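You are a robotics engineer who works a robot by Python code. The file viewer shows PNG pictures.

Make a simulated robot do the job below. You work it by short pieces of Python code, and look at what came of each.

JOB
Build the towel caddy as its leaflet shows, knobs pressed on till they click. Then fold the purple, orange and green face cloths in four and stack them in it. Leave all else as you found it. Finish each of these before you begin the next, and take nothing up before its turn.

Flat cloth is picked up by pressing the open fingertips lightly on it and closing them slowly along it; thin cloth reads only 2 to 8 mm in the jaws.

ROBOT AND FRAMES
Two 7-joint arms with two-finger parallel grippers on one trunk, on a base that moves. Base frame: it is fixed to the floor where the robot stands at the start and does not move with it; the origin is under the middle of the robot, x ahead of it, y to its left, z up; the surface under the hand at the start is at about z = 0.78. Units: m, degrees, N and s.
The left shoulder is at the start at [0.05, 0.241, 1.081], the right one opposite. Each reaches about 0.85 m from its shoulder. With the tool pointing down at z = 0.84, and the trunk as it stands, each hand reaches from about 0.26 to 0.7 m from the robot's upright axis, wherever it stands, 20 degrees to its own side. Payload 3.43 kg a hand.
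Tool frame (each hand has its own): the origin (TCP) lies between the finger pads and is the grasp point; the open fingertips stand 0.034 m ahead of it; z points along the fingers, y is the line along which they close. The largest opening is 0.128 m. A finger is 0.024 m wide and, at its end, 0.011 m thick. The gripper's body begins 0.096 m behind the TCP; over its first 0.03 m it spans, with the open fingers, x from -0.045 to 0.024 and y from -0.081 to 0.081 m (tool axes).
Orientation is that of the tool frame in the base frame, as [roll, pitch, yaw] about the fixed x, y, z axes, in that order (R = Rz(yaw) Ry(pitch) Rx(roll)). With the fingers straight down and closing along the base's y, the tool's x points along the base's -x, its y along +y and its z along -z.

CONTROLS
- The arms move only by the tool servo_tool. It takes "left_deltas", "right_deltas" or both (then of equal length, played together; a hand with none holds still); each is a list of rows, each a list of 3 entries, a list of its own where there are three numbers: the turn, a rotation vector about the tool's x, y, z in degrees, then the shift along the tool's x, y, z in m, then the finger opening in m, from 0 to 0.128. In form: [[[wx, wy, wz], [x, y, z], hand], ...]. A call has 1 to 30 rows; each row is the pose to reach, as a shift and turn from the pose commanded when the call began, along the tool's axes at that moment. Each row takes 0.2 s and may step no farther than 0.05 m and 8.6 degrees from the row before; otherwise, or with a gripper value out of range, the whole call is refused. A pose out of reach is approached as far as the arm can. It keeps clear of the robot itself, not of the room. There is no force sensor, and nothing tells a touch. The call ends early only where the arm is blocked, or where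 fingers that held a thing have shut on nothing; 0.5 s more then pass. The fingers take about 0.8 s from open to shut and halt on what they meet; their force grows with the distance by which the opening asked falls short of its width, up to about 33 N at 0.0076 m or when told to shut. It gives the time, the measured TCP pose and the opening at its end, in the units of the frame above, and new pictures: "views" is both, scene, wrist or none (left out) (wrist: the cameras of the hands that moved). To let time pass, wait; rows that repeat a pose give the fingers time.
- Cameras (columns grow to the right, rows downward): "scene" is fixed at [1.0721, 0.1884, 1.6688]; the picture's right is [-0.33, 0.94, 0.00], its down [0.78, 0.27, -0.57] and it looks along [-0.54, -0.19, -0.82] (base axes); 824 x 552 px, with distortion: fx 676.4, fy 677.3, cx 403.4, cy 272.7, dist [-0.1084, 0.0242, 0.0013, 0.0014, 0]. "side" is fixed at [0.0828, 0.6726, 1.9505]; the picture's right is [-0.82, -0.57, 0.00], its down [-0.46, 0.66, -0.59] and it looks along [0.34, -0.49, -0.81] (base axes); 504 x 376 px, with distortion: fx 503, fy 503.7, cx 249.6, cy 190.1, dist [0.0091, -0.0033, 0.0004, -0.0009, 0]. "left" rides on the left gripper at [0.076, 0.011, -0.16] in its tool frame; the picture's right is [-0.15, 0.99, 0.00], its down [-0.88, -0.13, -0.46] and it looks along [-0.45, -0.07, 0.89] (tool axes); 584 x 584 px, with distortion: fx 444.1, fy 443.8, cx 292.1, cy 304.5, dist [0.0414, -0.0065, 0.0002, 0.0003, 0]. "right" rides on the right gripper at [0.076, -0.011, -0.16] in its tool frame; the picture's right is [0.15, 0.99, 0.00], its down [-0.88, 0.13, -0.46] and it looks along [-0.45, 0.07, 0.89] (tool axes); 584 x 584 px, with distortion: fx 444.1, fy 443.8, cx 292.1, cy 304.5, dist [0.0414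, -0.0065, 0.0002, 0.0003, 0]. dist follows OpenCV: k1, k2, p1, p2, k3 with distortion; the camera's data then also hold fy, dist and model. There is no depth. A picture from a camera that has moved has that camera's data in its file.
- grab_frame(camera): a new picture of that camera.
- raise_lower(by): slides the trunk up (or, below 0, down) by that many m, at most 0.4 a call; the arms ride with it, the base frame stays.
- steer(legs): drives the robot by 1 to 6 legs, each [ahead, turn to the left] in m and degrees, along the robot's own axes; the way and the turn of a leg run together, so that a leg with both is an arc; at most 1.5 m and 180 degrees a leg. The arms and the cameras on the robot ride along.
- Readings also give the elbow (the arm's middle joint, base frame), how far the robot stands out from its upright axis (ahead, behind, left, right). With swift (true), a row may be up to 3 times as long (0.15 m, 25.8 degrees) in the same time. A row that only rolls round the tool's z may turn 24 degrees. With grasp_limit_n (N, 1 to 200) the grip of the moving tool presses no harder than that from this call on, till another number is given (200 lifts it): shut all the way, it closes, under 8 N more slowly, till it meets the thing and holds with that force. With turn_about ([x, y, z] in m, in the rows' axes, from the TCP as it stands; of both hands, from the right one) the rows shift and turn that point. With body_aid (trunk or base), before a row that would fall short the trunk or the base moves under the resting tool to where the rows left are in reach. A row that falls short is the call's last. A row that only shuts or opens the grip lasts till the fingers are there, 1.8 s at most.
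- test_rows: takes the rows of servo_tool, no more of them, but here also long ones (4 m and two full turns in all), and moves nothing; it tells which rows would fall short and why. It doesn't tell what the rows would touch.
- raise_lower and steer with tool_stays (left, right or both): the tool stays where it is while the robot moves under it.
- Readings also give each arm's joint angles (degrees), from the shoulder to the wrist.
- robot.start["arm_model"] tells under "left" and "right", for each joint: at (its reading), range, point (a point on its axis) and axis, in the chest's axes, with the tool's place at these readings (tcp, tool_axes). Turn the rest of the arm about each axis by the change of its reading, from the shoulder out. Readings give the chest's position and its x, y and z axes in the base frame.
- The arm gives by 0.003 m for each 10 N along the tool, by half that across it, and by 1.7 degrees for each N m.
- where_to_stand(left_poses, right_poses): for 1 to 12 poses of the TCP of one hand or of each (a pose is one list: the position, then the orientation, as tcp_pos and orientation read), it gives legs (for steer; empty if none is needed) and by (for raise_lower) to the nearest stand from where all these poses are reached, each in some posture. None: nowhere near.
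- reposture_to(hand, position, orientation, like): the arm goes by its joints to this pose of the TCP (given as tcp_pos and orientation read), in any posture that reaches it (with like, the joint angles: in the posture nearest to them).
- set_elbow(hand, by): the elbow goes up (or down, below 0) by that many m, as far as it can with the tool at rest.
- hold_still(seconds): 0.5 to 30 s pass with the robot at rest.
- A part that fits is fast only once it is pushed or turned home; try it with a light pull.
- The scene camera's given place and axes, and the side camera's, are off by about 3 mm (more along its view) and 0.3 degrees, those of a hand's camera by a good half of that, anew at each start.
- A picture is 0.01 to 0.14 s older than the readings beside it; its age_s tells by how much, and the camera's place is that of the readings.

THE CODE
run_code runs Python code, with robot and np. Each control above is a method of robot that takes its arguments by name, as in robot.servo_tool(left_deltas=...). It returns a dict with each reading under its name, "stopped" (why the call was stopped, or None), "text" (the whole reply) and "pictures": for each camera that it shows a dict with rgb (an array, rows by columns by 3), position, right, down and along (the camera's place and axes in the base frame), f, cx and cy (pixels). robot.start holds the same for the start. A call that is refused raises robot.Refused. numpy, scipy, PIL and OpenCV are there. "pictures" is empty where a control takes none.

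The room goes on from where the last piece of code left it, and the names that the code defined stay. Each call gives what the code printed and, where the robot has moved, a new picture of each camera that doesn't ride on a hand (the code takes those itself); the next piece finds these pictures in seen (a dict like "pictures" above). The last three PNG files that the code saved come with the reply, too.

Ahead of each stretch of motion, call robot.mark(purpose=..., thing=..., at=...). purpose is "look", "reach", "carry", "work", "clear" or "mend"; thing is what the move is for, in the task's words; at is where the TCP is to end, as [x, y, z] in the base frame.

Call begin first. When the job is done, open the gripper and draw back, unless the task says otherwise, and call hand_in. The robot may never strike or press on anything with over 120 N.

Request:
begin()

```text
The code runs in /workdir/runs/start0.
t: 0.0
left_tcp_pos: [0.5224, 0.2365, 0.9442]
left_orientation: [-180.0, 0.0, -179.9]
left_opening: 0.1281
left_joint angles: [97.7, 40.1, -83.6, 83.2, -85.4, 101.9, -136.0]
left_elbow: [0.297, 0.426, 1.117]
right_tcp_pos: [0.4132, -0.1512, 1.0294]
right_orientation: [-180.0, -0.1, -179.9]
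right_opening: 0.1281
right_joint angles: [99.7, 34.4, -67.7, 101.4, -75.4, 115.2, -108.2]
right_elbow: [0.311, -0.401, 1.133]
trunk travel left (down, up): [-0.252, 0.149]
robot x, y, heading: [-0.002, -0.0014, 0.0]
stands out: [0.57, 0.28, 0.49, 0.47]
chest position: [0.0, 0.0, 1.0809]
chest axes: [[1.0, 0.0, 0.0], [0.0, 1.0, 0.0], [0.0, 0.0, 1.0]]
at 0 s; pictures: scene, side
```

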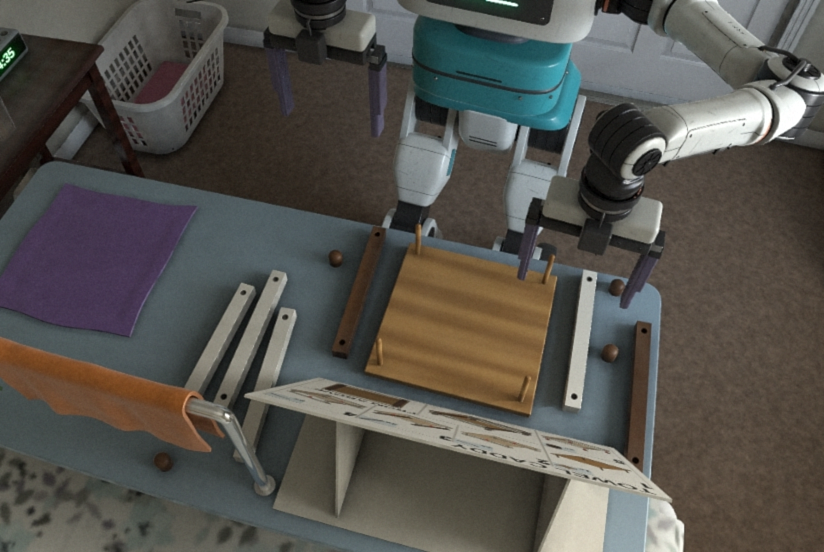

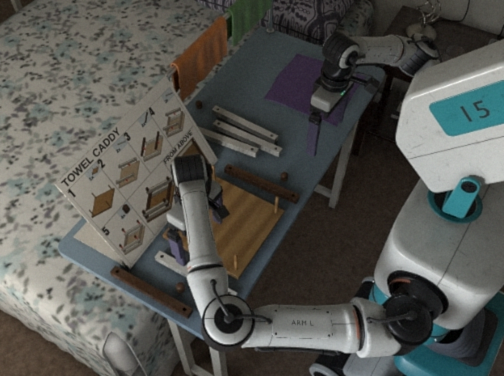

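```python
from PIL import Image
import cv2, json
print(robot.start.keys())
print(robot.start['arm_model'])
P={}
for c in ['scene','side','left','right']:
    r=robot.grab_frame(camera=c)
    p=r['pictures'][c]; P[c]=p
    print(c,{k:v for k,v in p.items() if k!='rgb'})
Image.fromarray(P['left']['rgb']).resize((1168,1168),Image.LANCZOS).save('l.png')
Image.fromarray(P['right']['rgb']).resize((1168,1168),Image.LANCZOS).save('r.png')
Image.fromarray(P['side']['rgb']).crop((40,70,240,280)).resize((1200,1260),Image.LANCZOS).save('s.png')
```

```text
dict_keys(['stopped', 'text', 't', 'left_tcp_pos', 'left_orientation', 'left_opening', 'left_joint angles', 'left_elbow', 'right_tcp_pos', 'right_orientation', 'right_opening', 'right_joint angles', 'right_elbow', 'trunk travel left (down, up)', 'robot x, y, heading', 'stands out', 'chest position', 'chest axes', 'pictures', 'arm_model'])
{'left': {'at': [97.69, 40.1, -83.57, 83.21, -85.38, 101.95, -135.98], 'range': [[-66.0, 170.0], [-23.0, 147.0], [-147.0, 147.0], [2.0, 144.0], [-164.0, 164.0], [-115.0, 115.0], [-172.0, 172.0]], 'point': [[0.05, 0.1768, 0.0], [0.05, 0.2412, 0.0], [0.1205, 0.301, 0.0095], [0.2974, 0.4256, 0.0357], [0.3786, 0.375, 0.0571], [0.5224, 0.2366, 0.0994], [0.5224, 0.2366, 0.0444]], 'axis': [[0.0, -1.0, 0.0], [-0.1338, 0.0, 0.991], [-0.7581, -0.6441, -0.1023], [0.2044, -0.0857, -0.9751], [-0.7046, 0.6786, -0.2074], [0.6938, 0.7202, -0.0004], [0.0, 0.0006, 1.0]], 'slides': [False, False, False, False, False, False, False], 'tcp': [0.5224, 0.2365, -0.1366], 'tool_axes': [[-1.0, -0.0015, 0.0], [-0.0015, 1.0, -0.0006], [0.0, -0.0006, -1.0]]}, 'right': {'at': [99.69, 34.42, -67.68, 101.39, -75.36, 115.21, -108.18], 'range': [[-66.0, 170.0], [-23.0, 147.0], [-147.0, 147.0], [2.0, 144.0], [-164.0, 164.0], [-115.0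, 115.0], [-172.0, 172.0]], 'point': [[0.05, -0.1767, 0.0], [0.05, -0.2411, 0.0], [0.1256, -0.2937, 0.0129], [0.3111, -0.4011, 0.0523], [0.3559, -0.3267, 0.0977], [0.4134, -0.1513, 0.1846], [0.4134, -0.1513, 0.1296]], 'axis': [[0.0, -1.0, 0.0], [0.1683, 0.0, -0.9857], [0.8131, -0.5653, 0.1388], [-0.3673, -0.3133, 0.8757], [0.282, 0.8597, 0.4259], [-0.9504, 0.3112, 0.0013], [-0.0012, 0.0003, -1.0]], 'slides': [False, False, False, False, False, False, False], 'tcp': [0.4132, -0.1512, -0.0514], 'tool_axes': [[-1.0, -0.0009, 0.0012], [-0.0009, 1.0, 0.0003], [-0.0012, 0.0003, -1.0]]}}
scene {'position': array([1.0721, 0.1884, 1.6688]), 'right': array([-0.3271,  0.945 ,  0.    ]), 'down': array([ 0.7772,  0.2691, -0.5688]), 'along': array([-0.5375, -0.1861, -0.8225]), 'f': 676.4, 'cx': 403.4, 'cy': 272.7, 'fy': 677.3, 'dist': array([-0.1084,  0.0242,  0.0013,  0.0014,  0.    ]), 'model': 'radial', 'age_s': 0.116}
side {'position': array([0.0828, 0.6726, 1.9505]), 'right': array([-0.8229, -0.5682,  0.    ]), 'down': array([-0.458 ,  0.6634, -0.5917]), 'along': array([ 0.3362, -0.4869, -0.8062]), 'f': 503.0, 'cx': 249.6, 'cy': 190.1, 'fy': 503.7, 'dist': array([ 0.0091, -0.0033,  0.0004, -0.0009,  0.    ]), 'model': 'radial', 'age_s': 0.1}
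left {'position': array([0.447 , 0.2469, 1.1038]), 'right': array([ 0.1447,  0.9894, -0.0014]), 'down': array([ 0.8814, -0.1283,  0.4546]), 'along': array([ 0.4496, -0.067 , -0.8907]), 'f': 444.1, 'cx': 292.1, 'cy': 304.5, 'fy': 443.8, 'dist': array([ 0.0414, -0.0065,  0.0002,  0.0003,  0.    ]), 'model': 'radial', 'age_s': 0.099}
right {'position': array([ 0.3386, -0.1627,  1.1893]), 'right': array([-1.473e-01,  9.891e-01,  4.000e-04]), 'down': array([0.8816, 0.131 , 0.4535]), 'along': array([ 0.4485,  0.0671, -0.8913]), 'f': 444.1, 'cx': 292.1, 'cy': 304.5, 'fy': 443.8, 'dist': array([ 0.0414, -0.0065,  0.0002,  0.0003,  0.    ]), 'model': 'radial', 'age_s': 0.118}
at 0 s; pictures: l.png, r.png, s.png
```

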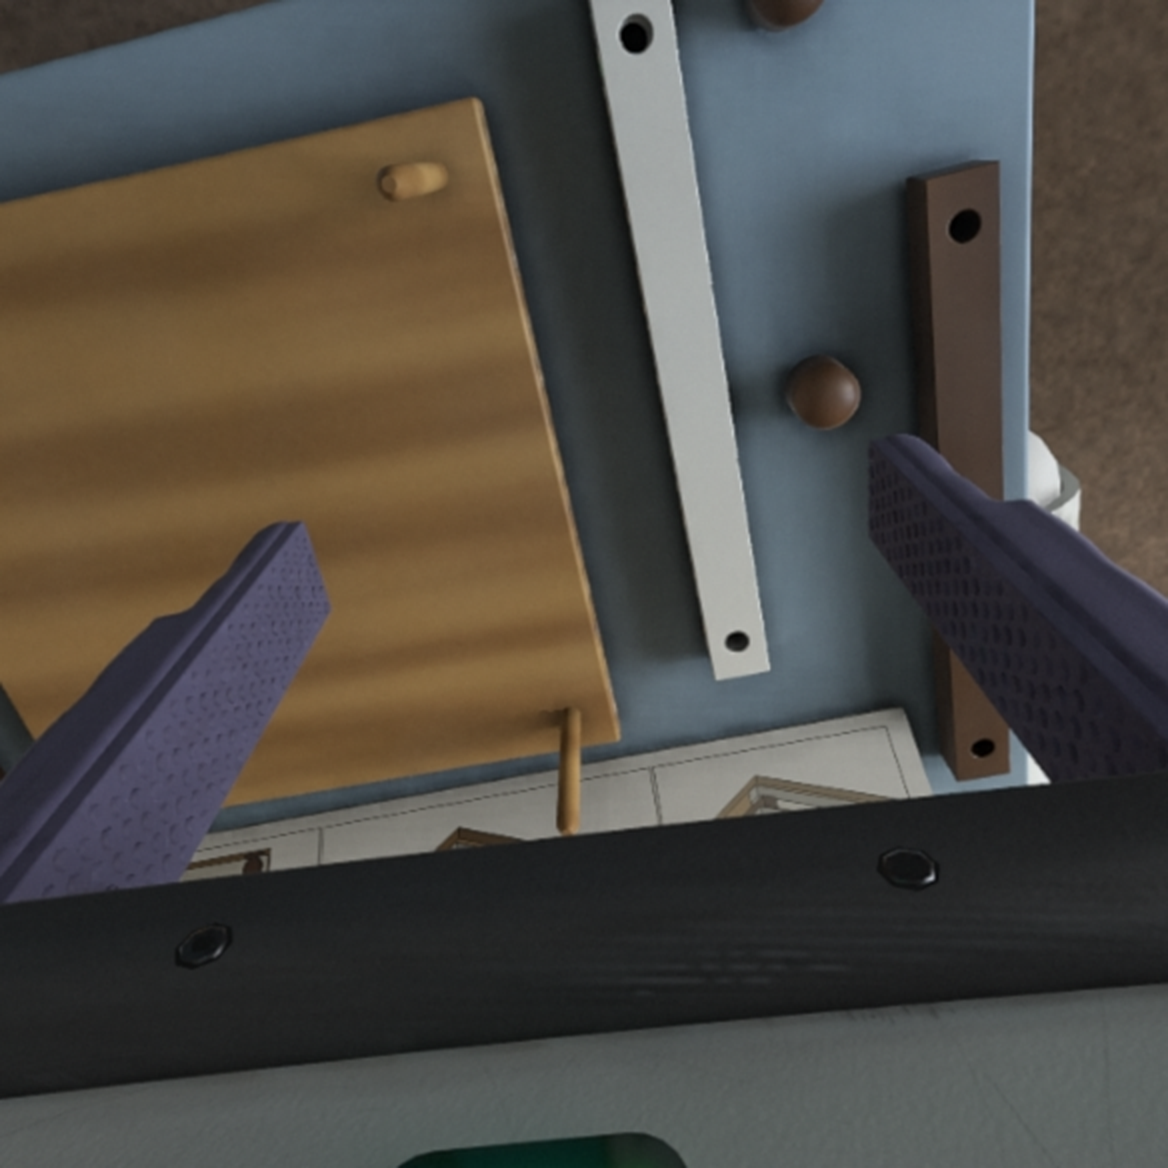

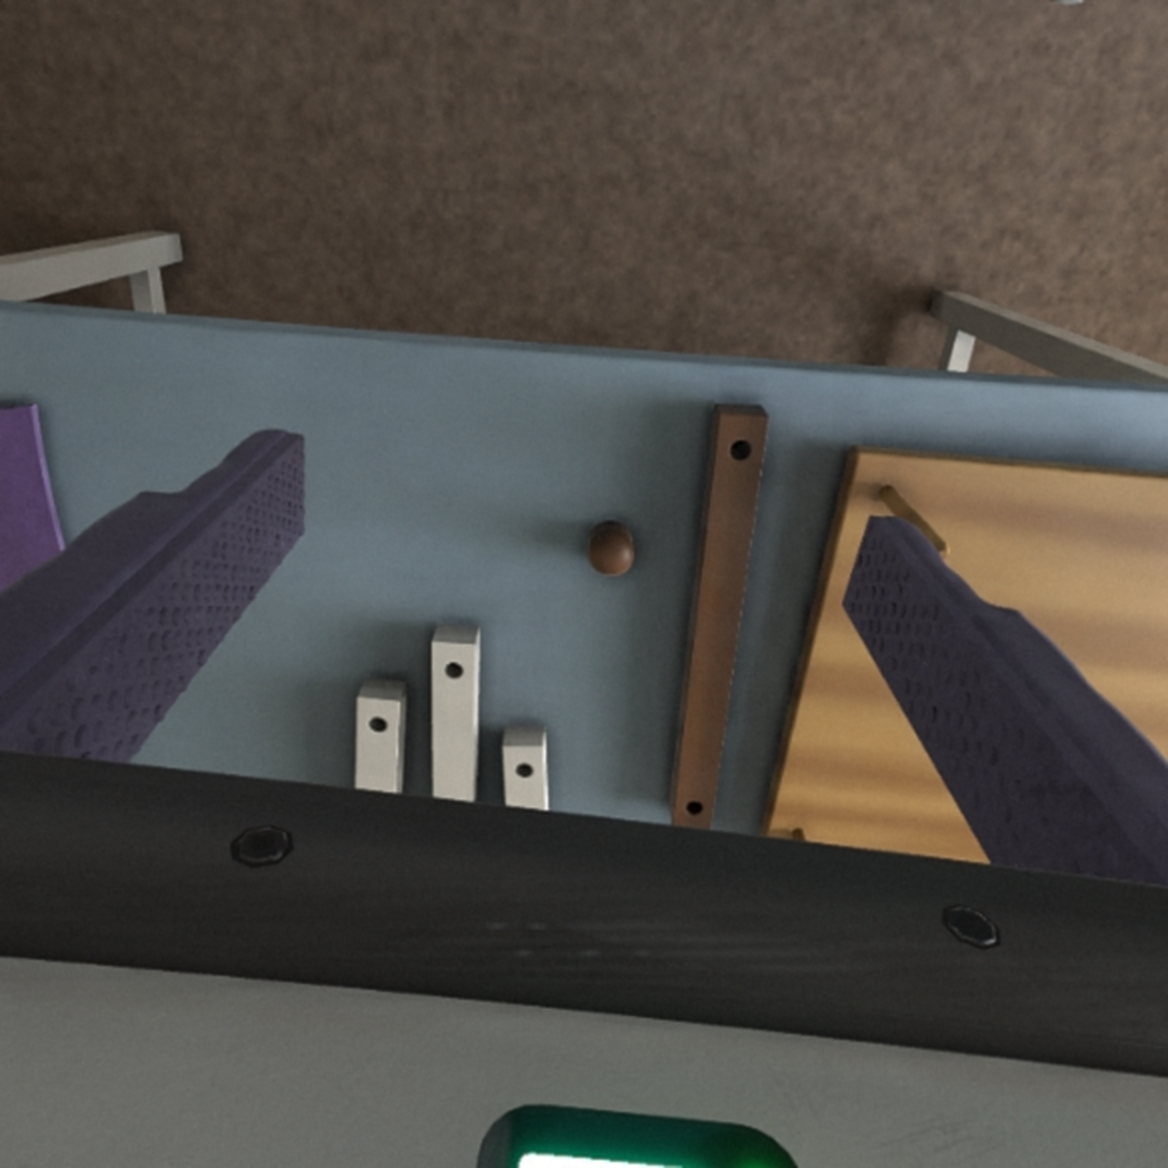

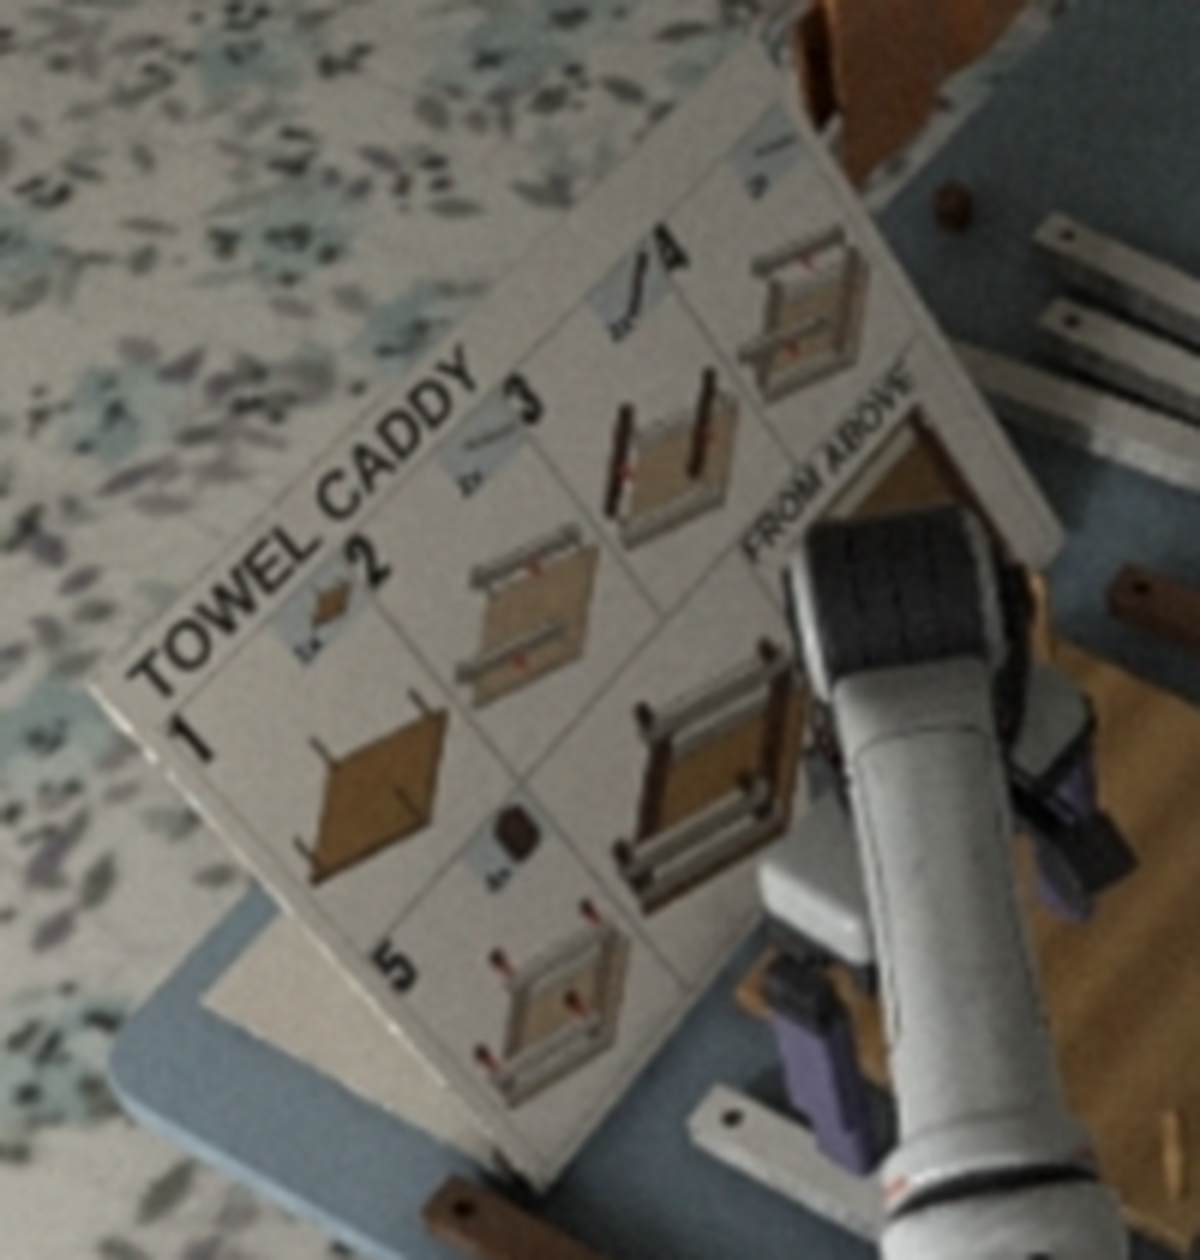

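```python
from scipy.spatial.transform import Rotation as Rot
from scipy.optimize import least_squares
def grab(c,n=1):
    ims=[]
    for i in range(n):
        p=robot.grab_frame(camera=c)['pictures'][c]; ims.append(p['rgb'].astype(np.float32))
    p=dict(p); p['rgb']=np.clip(np.mean(ims,0),0,255).astype(np.uint8); p['fl']=np.mean(ims,0)
    return p
def Kof(p): return np.array([[p['f'],0,p['cx']],[0,p['fy'],p['cy']],[0,0,1.]])
def Rof(p):
    M=np.array([p['right'],p['down'],p['along']]); u,s,vt=np.linalg.svd(M); return u@vt
def proj(p,X):
    X=np.atleast_2d(np.array(X,float)); Xc=(X-p['position'])@Rof(p).T
    uv,_=cv2.projectPoints(Xc.reshape(-1,1,3),np.zeros(3),np.zeros(3),Kof(p),np.array(p['dist'],float))
    return uv.reshape(-1,2)
def ray(p,uv):
    uv=np.atleast_2d(np.array(uv,float))
    n=cv2.undistortPointsIter(uv.reshape(-1,1,2),Kof(p),np.array(p['dist'],float),None,None,(cv2.TERM_CRITERIA_COUNT|cv2.TERM_CRITERIA_EPS,50,1e-10)).reshape(-1,2)
    d=np.c_[n,np.ones(len(n))]@Rof(p); return d/np.linalg.norm(d,axis=1)[:,None]
def onz(p,uv,z):
    d=ray(p,uv); t=(z-p['position'][2])/d[:,2]; return (p['position']+d*t[:,None]).squeeze()
def tri(obs):
    A=np.zeros((3,3));b=np.zeros(3);rs=[]
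    for p,uv in obs:
        d=ray(p,uv)[0]; M=np.eye(3)-np.outer(d,d); A+=M; b+=M@p['position']; rs.append((M,p['position']))
    X=np.linalg.solve(A,b); return X,[round(float(np.linalg.norm(M@(X-o))),4) for M,o in rs]
def crop(p,box,s,name,grid=True,gain=1.0,marks=None):
    x0,y0,x1,y1=box
    im=np.clip(p['rgb'].astype(np.float32)*gain,0,255).astype(np.uint8)
    M=np.array([[s,0,-x0*s],[0,s,-y0*s]],float)
    o=cv2.warpAffine(im,M,(int((x1-x0)*s),int((y1-y0)*s)),flags=cv2.INTER_CUBIC)
    if grid:
        st=10 if s>=5 else (20 if s>=2.5 else 50)
        for x in range(-(-x0//st)*st,x1,st):
            cv2.line(o,(int((x-x0)*s),0),(int((x-x0)*s),8),(255,255,0),1); cv2.putText(o,str(x),(int((x-x0)*s)-10,20),0,0.35,(255,255,0),1)
        for y in range(-(-y0//st)*st,y1,st):
            cv2.line(o,(0,int((y-y0)*s)),(8,int((y-y0)*s)),(255,255,0),1); cv2.putText(o,str(y),(10,int((y-y0)*s)+4),0,0.35,(255,255,0),1)
    if marks is not None:
        for m in np.atleast_2d(marks):
            cv2.drawMarker(o,(int(round((m[0]-x0)*s)),int(round((m[1]-y0)*s))),(255,0,0),cv2.MARKER_CROSS,9,1)
    if name: Image.fromarray(o).save(name)
    return o
def ortho(p,z,xr,yr,res=0.001,name=None,gain=1.0,marks=None):
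    # picture up = +x, picture left = +y
    xs=np.arange(xr[1],xr[0],-res); ys=np.arange(yr[1],yr[0],-res)
    YY,XX=np.meshgrid(ys,xs)
    W=np.stack([XX,YY,np.full_like(XX,z)],-1).reshape(-1,3)
    Xc=(W-p['position'])@Rof(p).T
    xn=Xc[:,0]/Xc[:,2]; yn=Xc[:,1]/Xc[:,2]; r2=xn**2+yn**2
    k1,k2,p1,p2,k3=p['dist']; f=1+k1*r2+k2*r2**2
    u=(xn*f+2*p1*xn*yn+p2*(r2+2*xn**2))*p['f']+p['cx']; v=(yn*f+p1*(r2+2*yn**2)+2*p2*xn*yn)*p['fy']+p['cy']
    u[(Xc[:,2]<0.01)|(r2>1.5)]=-100
    o=cv2.remap(np.clip(p['rgb']*gain,0,255).astype(np.uint8),u.reshape(XX.shape).astype(np.float32),v.reshape(XX.shape).astype(np.float32),cv2.INTER_CUBIC)
    st=0.05 if res>=0.0004 else 0.01
    if name:
        o=o.copy()
        for x in np.arange(np.ceil(xr[0]/st)*st,xr[1],st):
            r=int(round((xr[1]-x)/res)); cv2.line(o,(0,r),(10,r),(255,255,0),1); cv2.putText(o,'%.2f'%x,(12,r+4),0,0.4,(255,255,0),1)
        for y in np.arange(np.ceil(yr[0]/st)*st,yr[1],st):
            c=int(round((yr[1]-y)/res)); cv2.line(o,(c,0),(c,10),(255,255,0),1); cv2.putText(o,'%.2f'%y,(c-16,22),0,0.38,(255,255,0),1)
        if marks is not None:
            for m in np.atleast_2d(marks):
                cv2.drawMarker(o,(int(round((yr[1]-m[1])/res)),int(round((xr[1]-m[0])/res))),(255,0,0),cv2.MARKER_CROSS,9,1)
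        Image.fromarray(o).save(name)
    return o
np.set_printoptions(precision=4,suppress=True,linewidth=160)
P0={c:grab(c,6) for c in ['scene','side','left','right']}
crop(P0['scene'],(310,205,690,490),3.5,'a.png',gain=1.3)
crop(P0['scene'],(0,150,400,520),3.2,'b.png',gain=1.3)
crop(P0['side'],(130,0,400,290),4.4,'c.png',gain=1.6)
```

```text
at 0 s; pictures: a.png, b.png, c.png
```

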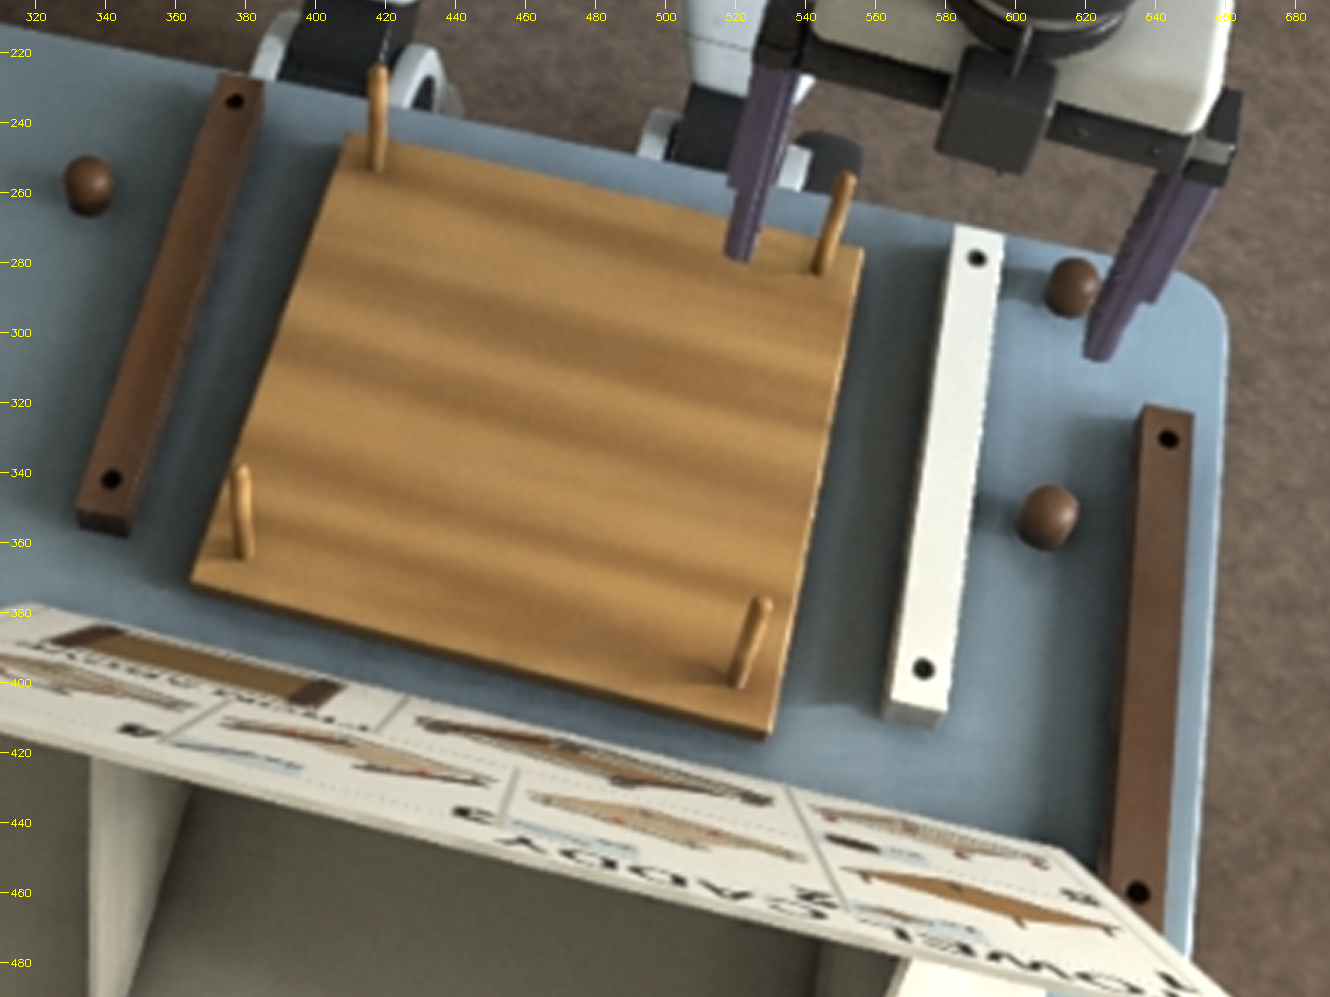

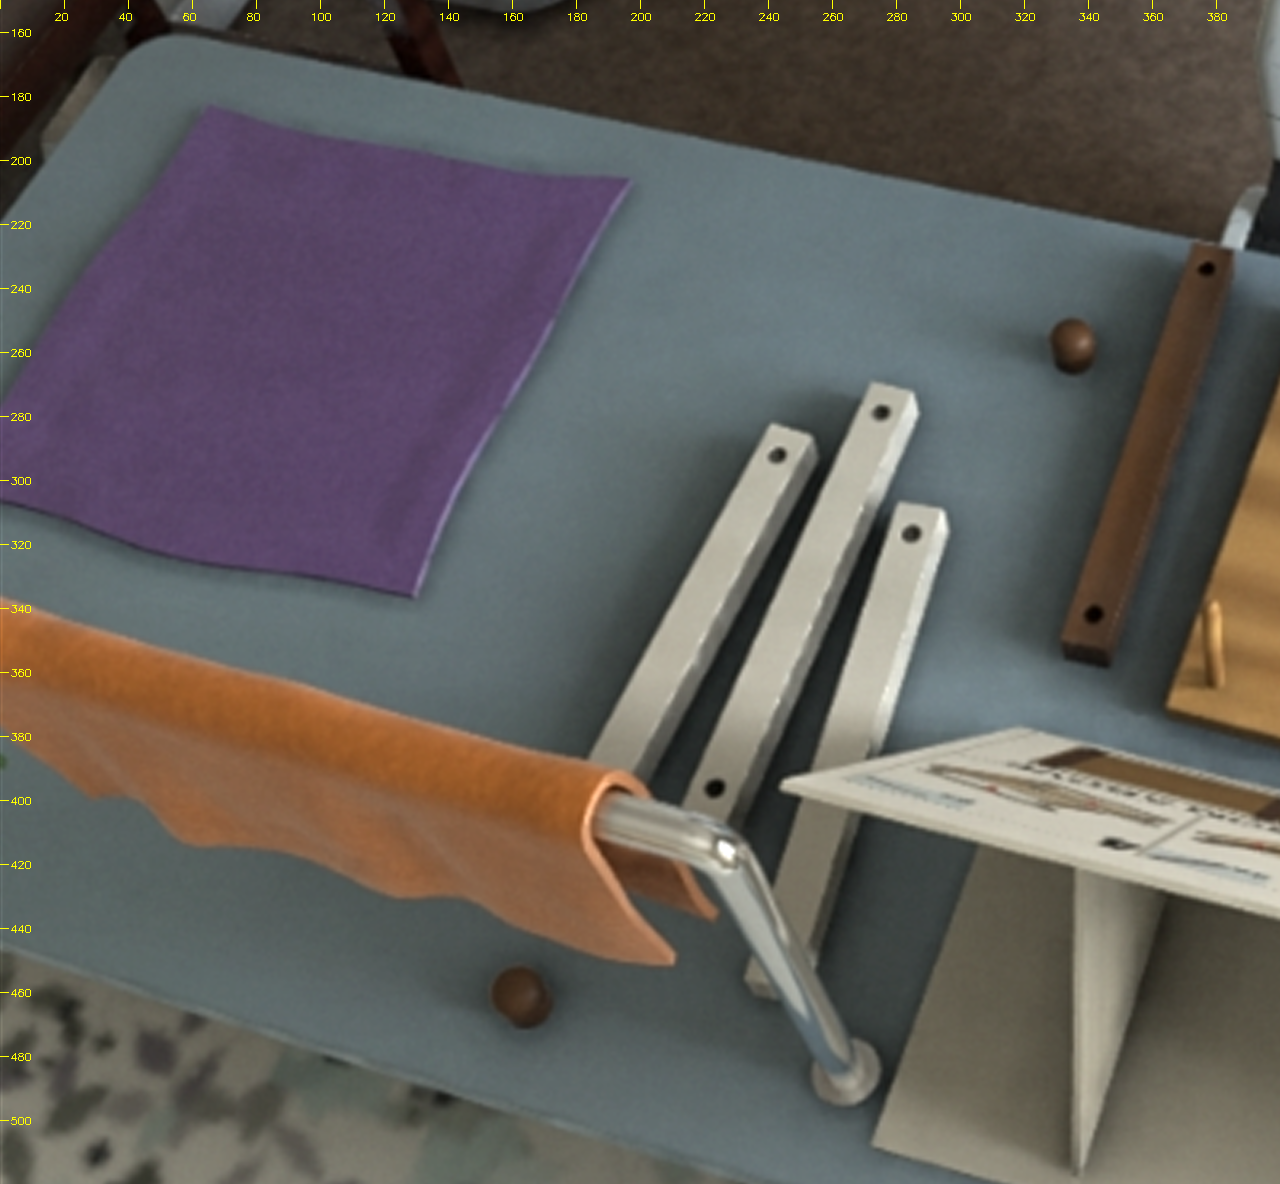

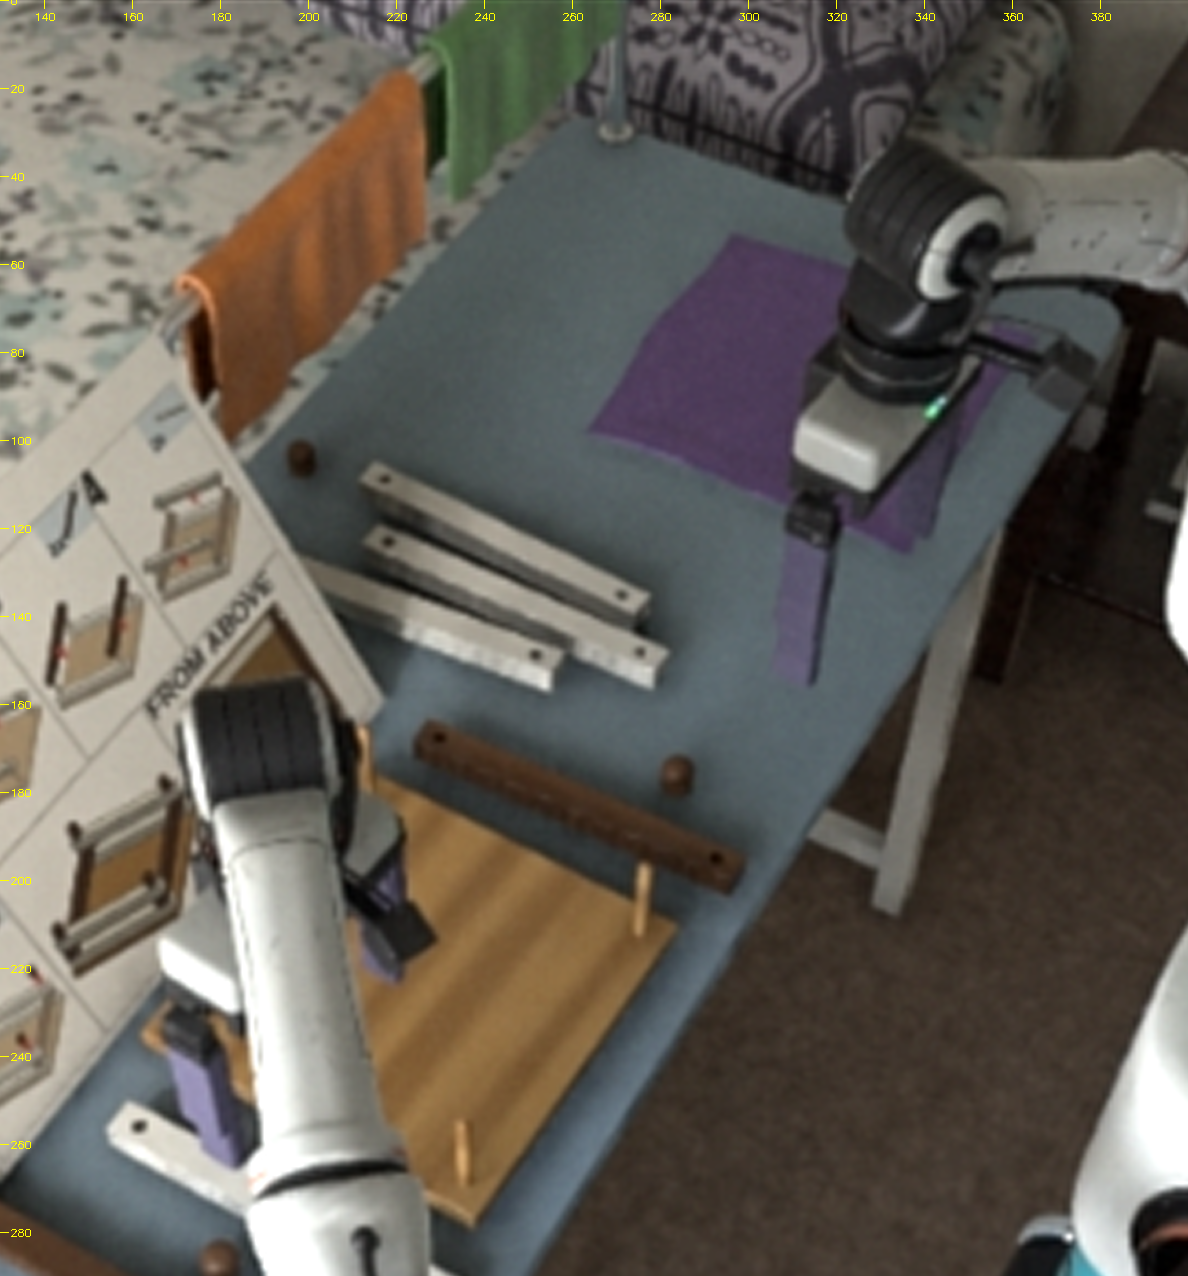

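```python
ortho(P0['scene'],0.78,(0.25,0.95),(-0.85,0.5),0.001,'a.png',gain=1.3)
crop(P0['left'],(130,0,560,440),3,'b.png',gain=1.3)
crop(P0['right'],(150,170,520,450),3.5,'c.png',gain=1.3)
```

```text
at 0 s; pictures: a.png, b.png, c.png
```

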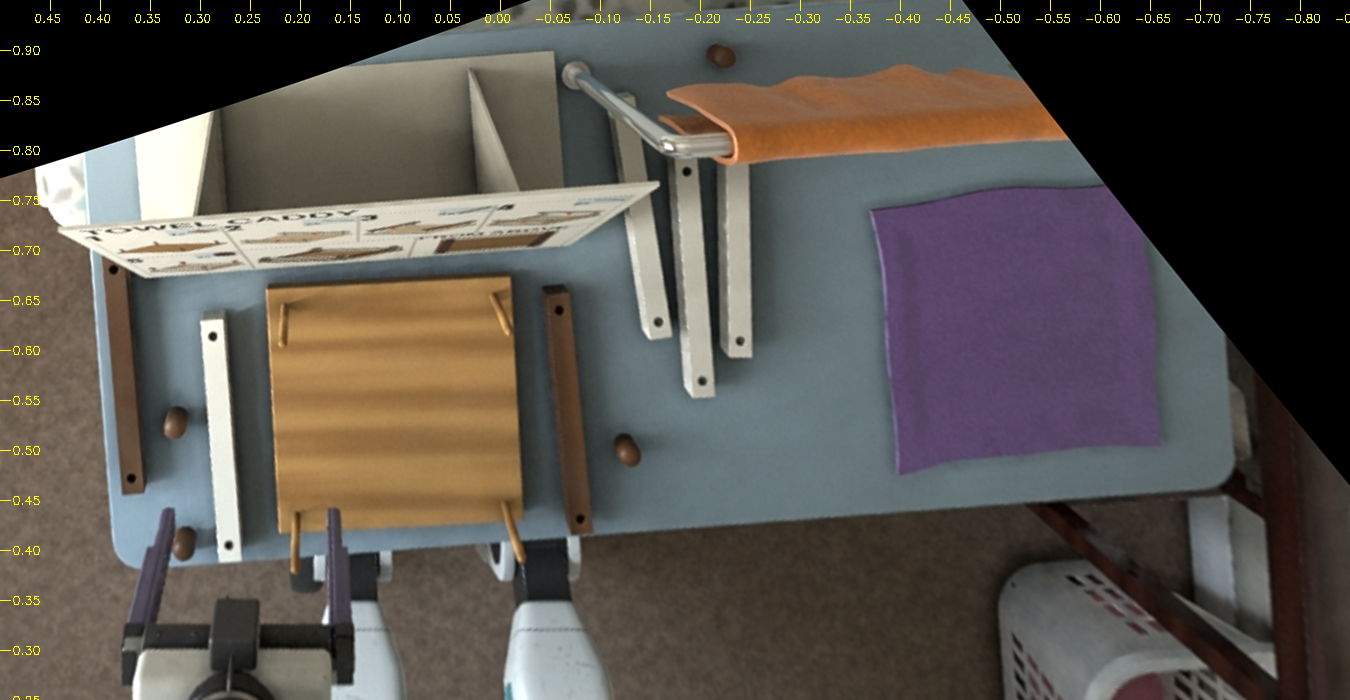

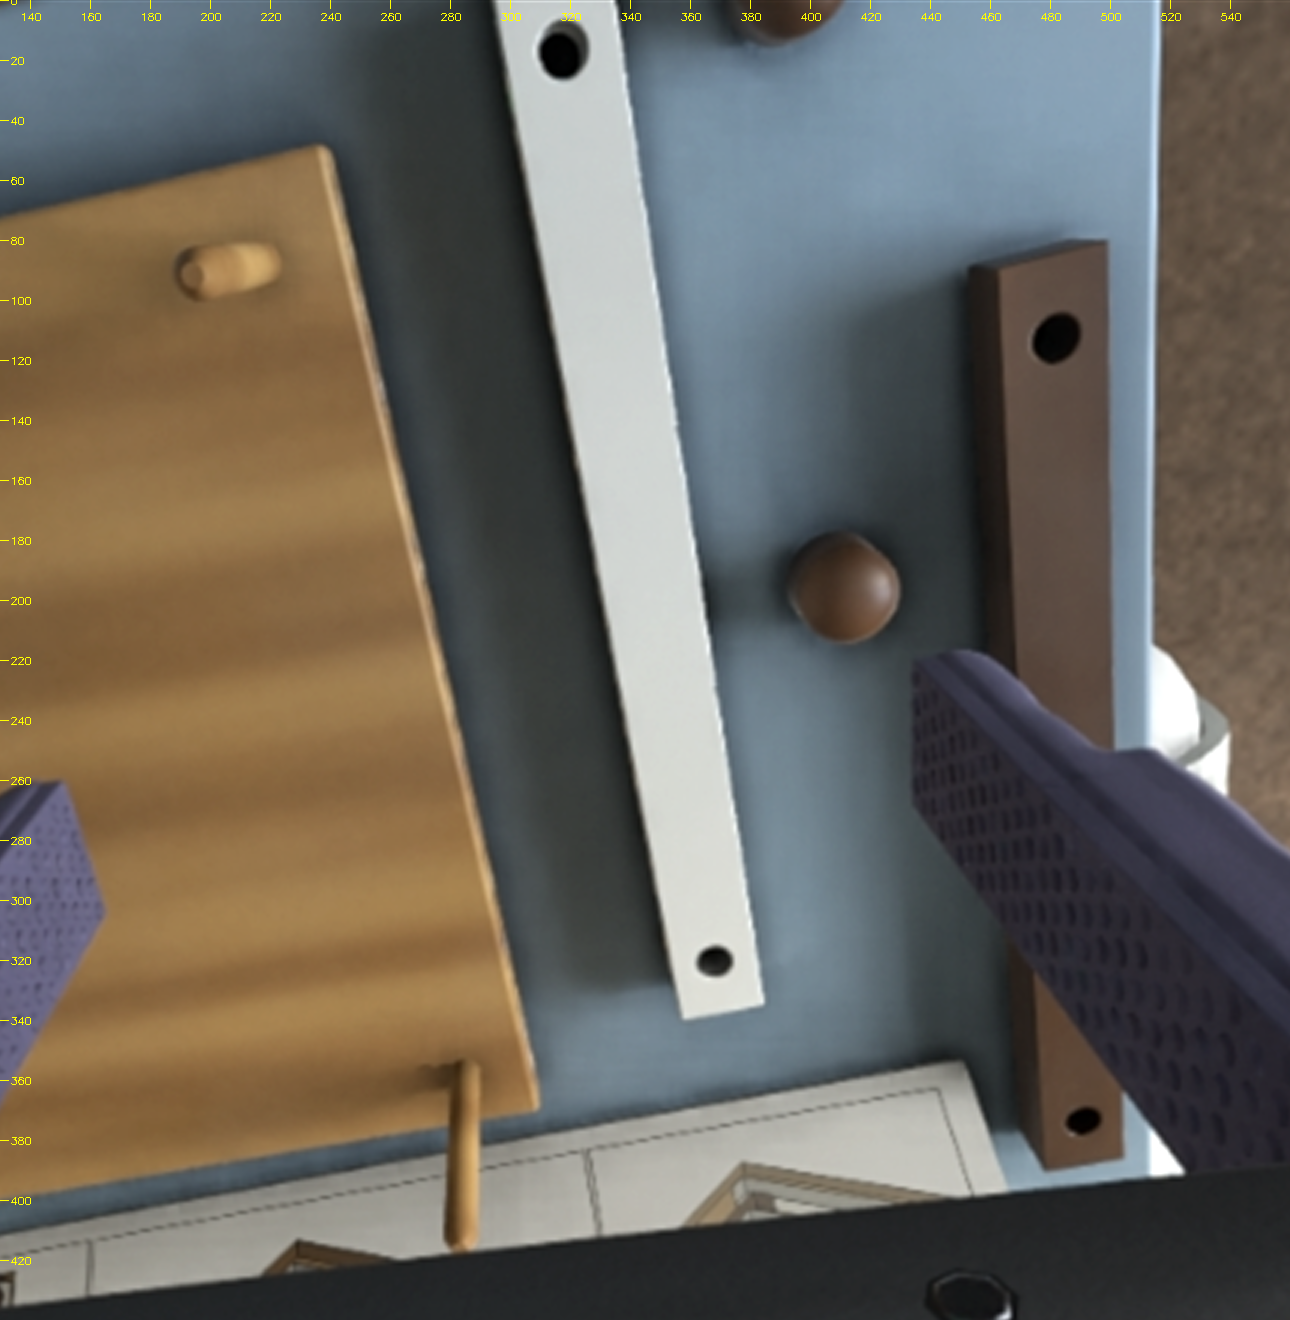

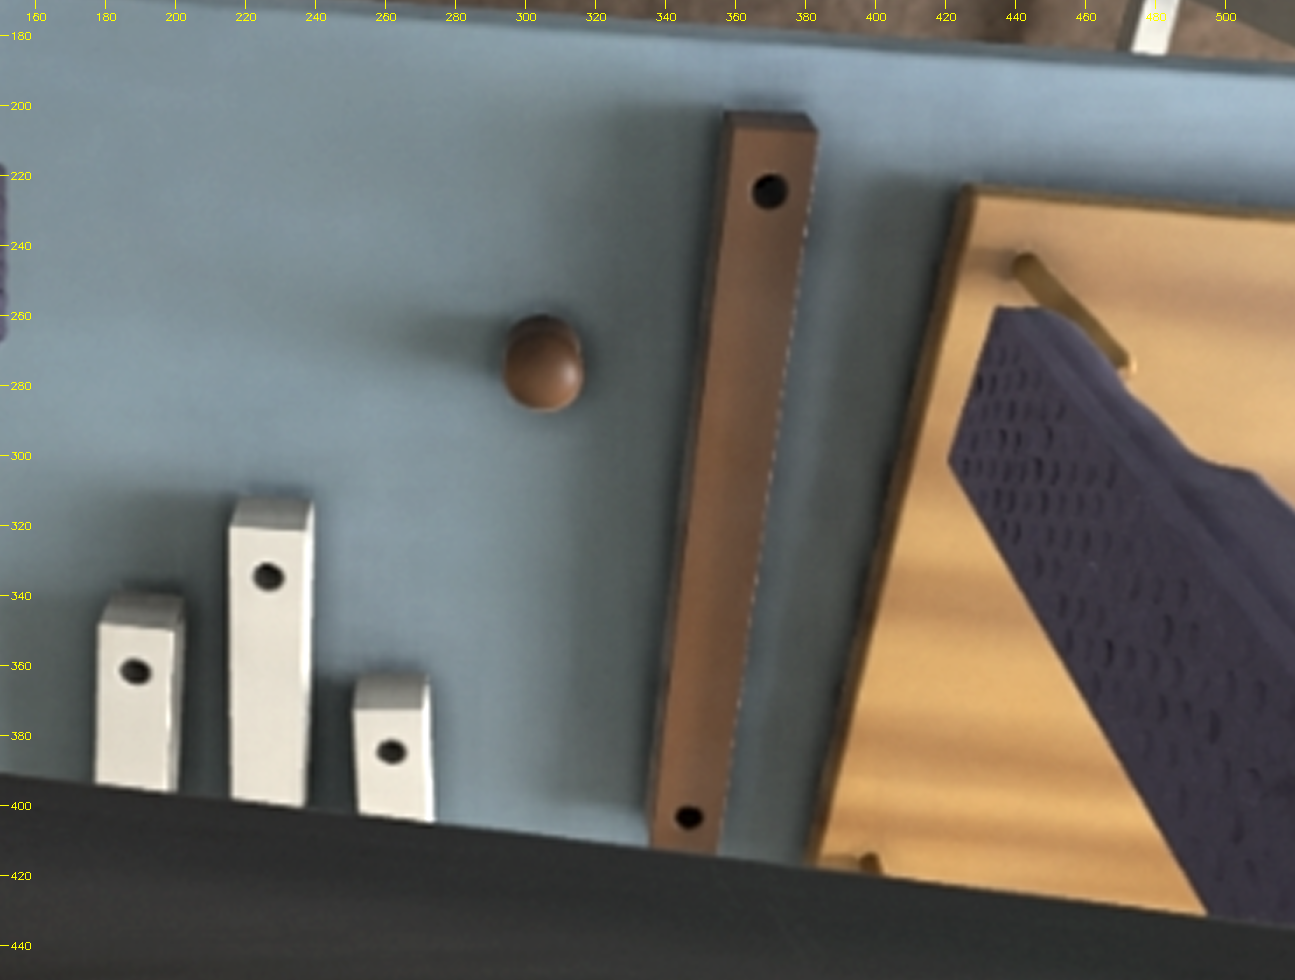

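```python
def hole(p,uv,r=8,show=False):
    # sub-pixel ellipse of a dark hole around uv
    s=8; x0=uv[0]-r; y0=uv[1]-r
    g=p['fl'].mean(2) if 'fl' in p else p['rgb'].astype(np.float32).mean(2)
    M=np.array([[s,0,-x0*s],[0,s,-y0*s]],float)
    o=cv2.warpAffine(g.astype(np.float32),M,(int(2*r*s),int(2*r*s)),flags=cv2.INTER_CUBIC)
    c=int(r*s); lo=o[c-s:c+s,c-s:c+s].min()
    hi=np.percentile(o,70)
    m=(o<lo+(hi-lo)*0.6).astype(np.uint8)
    n,lab=cv2.connectedComponents(m); m=(lab==lab[c,c]).astype(np.uint8)
    cs,_=cv2.findContours(m,cv2.RETR_EXTERNAL,cv2.CHAIN_APPROX_NONE)
    e=cv2.fitEllipse(max(cs,key=len))
    return np.array([x0+e[0][0]/s,y0+e[0][1]/s]),np.array(e[1])/s
O={}
def add(n,c,uv,r=None):
    if r:
        uv2,ax=hole(P0[c],uv,r); print(n,c,np.round(uv,1),uv2,ax); uv=uv2
    O.setdefault(n,[]).append((c,np.array(uv,float)))
sa=lambda x,y:(310+x/3.5,205+y/3.5); sb=lambda x,y:(x/3.2,150+y/3.2); sd=lambda x,y:(130+x/4.4,y/4.4)
lf=lambda x,y:(130+x/3,y/3); rt=lambda x,y:(150+x/3.5,170+y/3.5)
add('B1n','scene',sa(235,101),5);add('B1f','scene',sa(112,479),5)
add('W0n','scene',sa(977,258),5);add('W0f','scene',sa(923,668),5)
add('B2n','scene',sa(1168,438),5);add('B2f','scene',sa(1138,892),5)
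add('W3n','scene',sb(777,455),5);add('W2n','scene',sb(881,412),5);add('W2f','scene',sb(715,788),5);add('W1n','scene',sb(911,533),5)
add('W0n','left',lf(563,50),13);add('W0f','left',lf(715,961),10);add('B2n','left',lf(1056,338),13);add('B2f','left',lf(1083,1121),9)
add('B1n','right',rt(769,191),8);add('B1f','right',rt(689,817),7);add('W3n','right',rt(136,671),7);add('W2n','right',rt(268,577),7);add('W1n','right',rt(391,751),7)
add('B1n','side',sd(716,859),3);add('B1f','side',sd(439,738),3);add('W0f','side',sd(139,1127),3)
add('W1n','side',sd(536,655),3);add('W2n','side',sd(640,652),3);add('W3n','side',sd(622,595),3);add('W2f','side',sd(388,542),3);add('W3f','side',sd(385,479),3)
add('NRt','scene',sa(379,68));add('NRb','scene',sa(378,168));add('NLt','scene',sa(846,176));add('NLb','scene',sa(820,270))
add('FRt','scene',sa(241,468));add('FRb','scene',sa(245,553));add('FLt','scene',sa(764,600));add('FLb','scene',sa(739,683))
add('NLt','left',lf(194,276));add('NLb','left',lf(260,264));add('FLt','left',lf(461,1243));add('FLb','left',lf(465,1072))
add('NRt','right',rt(1127,365));add('NRb','right',rt(1023,264));add('FRb','right',rt(869,863))
add('NRt','side',sd(644,866));add('NRb','side',sd(640,932));add('NLt','side',sd(461,1122));add('NLb','side',sd(464,1182));add('FRt','side',sd(362,729))
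add('cNL','scene',sa(863,250));add('cNL','left',lf(328,147));add('cFL','scene',sa(770,733));add('cFL','left',lf(538,1108))
add('cNR','scene',sa(349,133));add('cNR','right',rt(972,195));add('cNR','side',sd(677,926))
for n,ob in O.items():
    if len(ob)>1: print(n,*tri([(P0[c],uv) for c,uv in ob]))
```

```text
B1n scene [377.1 233.9] [377.1028 234.0392] [4.1879 5.2704]
B1f scene [342.  341.9] [341.8224 341.9586] [5.2998 6.0452]
W0n scene [589.1 278.7] [589.0124 278.7305] [4.4855 5.3685]
W0f scene [573.7 395.9] [573.7633 396.0959] [5.7976 6.3492]
B2n scene [643.7 330.1] [643.782  330.3789] [4.9878 6.0101]
B2f scene [635.1 459.9] [635.0722 460.0724] [6.3808 7.0857]
W3n scene [242.8 292.2] [243.0008 292.2392] [4.4601 5.6892]
W2n scene [275.3 278.8] [275.3664 278.8323] [4.5788 5.45  ]
W2f scene [223.4 396.2] [223.3174 396.2845] [5.5845 6.5846]
W1n scene [284.7 316.6] [284.817  316.7176] [5.2088 6.164 ]
W0n left [317.7  16.7] [317.8336  16.5814] [16.2501 19.9856]
W0f left [368.3 320.3] [368.1804 320.2843] [10.1578 12.0565]
B2n left [482.  112.7] [482.1791 112.5417] [14.602  18.2795]
B2f left [491.  373.7] [491.2412 373.4398] [ 8.7913 11.8352]
B1n right [369.7 224.6] [370.0421 224.7081] [ 9.987  10.6262]
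B1f right [346.9 403.4] [346.9333 403.5246] [6.6664 7.885 ]
W3n right [188.9 361.7] [188.7417 361.8337] [7.0994 8.8811]
W2n right [226.6 334.9] [226.6442 334.7791] [7.8239 8.8508]
W1n right [261.7 384.6] [261.8253 384.7316] [6.8296 8.3687]
B1n side [292.7 195.2] [292.5983 195.151 ] [2.6147 2.9585]
B1f side [229.8 167.7] [229.6603 167.6403] [2.2866 2.9137]
W0f side [161.6 256.1] [161.5612 255.9413] [2.7181 3.4129]
W1n side [251.8 148.9] [251.6997 148.795 ] [2.4344 2.8666]
W2n side [275.5 148.2] [275.3913 148.0993] [2.4171 2.5339]
W3n side [271.4 135.2] [271.1994 135.1309] [2.1612 2.6798]
W2f side [218.2 123.2] [218.1437 122.9876] [2.3163 2.7323]
W3f side [217.5 108.9] [217.4312 108.8541] [1.8068 2.5687]
B1n [ 0.4479 -0.0746  0.8017] [0.0016, 0.004, 0.0043]
B1f [ 0.6515 -0.054   0.8007] [0.0017, 0.0039, 0.0047]
W0n [0.42   0.2675 0.7999] [0.0022, 0.0022]
W0f [0.6255 0.2826 0.802 ] [0.0025, 0.0039, 0.0034]
B2n [0.4847 0.3635 0.7974] [0.0021, 0.0021]
B2f [0.6892 0.3807 0.7977] [0.0022, 0.0022]
W3n [ 0.6213 -0.2302  0.8011] [0.0013, 0.004, 0.0047]
W2n [ 0.5822 -0.1934  0.8014] [0.0013, 0.0039, 0.0046]
W2f [ 0.7878 -0.1752  0.8076] [0.0003, 0.0003]
W1n [ 0.6398 -0.1507  0.8007] [0.0014, 0.0038, 0.0045]
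NRt [ 0.4582 -0.0018  0.8681] [0.0014, 0.0046, 0.005]
NRb [ 0.4588 -0.0021  0.7963] [0.0028, 0.004, 0.0043]
NLt [0.4495 0.2021 0.872 ] [0.0016, 0.0029, 0.0017]
NLb [0.4494 0.2025 0.8018] [0.0022, 0.0033, 0.0016]
FRt [0.6642 0.012  0.873 ] [0.0004, 0.0004]
FRb [0.6613 0.0091 0.7937] [0.0013, 0.0013]
FLt [0.6498 0.2133 0.8665] [0.0022, 0.0022]
FLb [0.6511 0.2138 0.7951] [0.0031, 0.0031]
cNL [0.429  0.2189 0.7957] [0.0016, 0.0016]
cFL [0.6673 0.2314 0.7931] [0.0023, 0.0023]
cNR [ 0.4429 -0.0207  0.7947] [0.002, 0.0038, 0.004]
at 0 s; pictures: none, as the robot has not moved
```

```python
S0=robot.start
def Rm(o): return Rot.from_euler('xyz',o,degrees=True).as_matrix()
def tipcorners(pos,ori,op):
    R=Rm(ori); out=[]
    for sy in (-1,1):
        for sx in (-1,1):
            for t in (0,0.011):
                out.append(np.array(pos)+R@np.array([sx*0.012,sy*(op/2+t),0.034]))
    return np.array(out)
tl=tipcorners(S0['left_tcp_pos'],S0['left_orientation'],0.128); tr=tipcorners(S0['right_tcp_pos'],S0['right_orientation'],0.128)
a=crop(P0['scene'],(505,230,665,320),7,None,gain=1.5,marks=proj(P0['scene'],tl))
b=crop(P0['scene'],(250,60,410,150),7,None,gain=2,marks=proj(P0['scene'],tr))
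Image.fromarray(np.vstack([a,b])).save('a.png')
a=crop(P0['left'],(100,200,500,330),3.2,None,gain=1.5,marks=proj(P0['left'],tl))
b=crop(P0['right'],(100,200,500,330),3.2,None,gain=1.8,marks=proj(P0['right'],tr))
Image.fromarray(np.vstack([a,b])).save('b.png')
crop(P0['side'],(40,0,300,300),4.4,'c.png',gain=1.6)
```

```text
at 0 s; pictures: a.png, b.png, c.png
```

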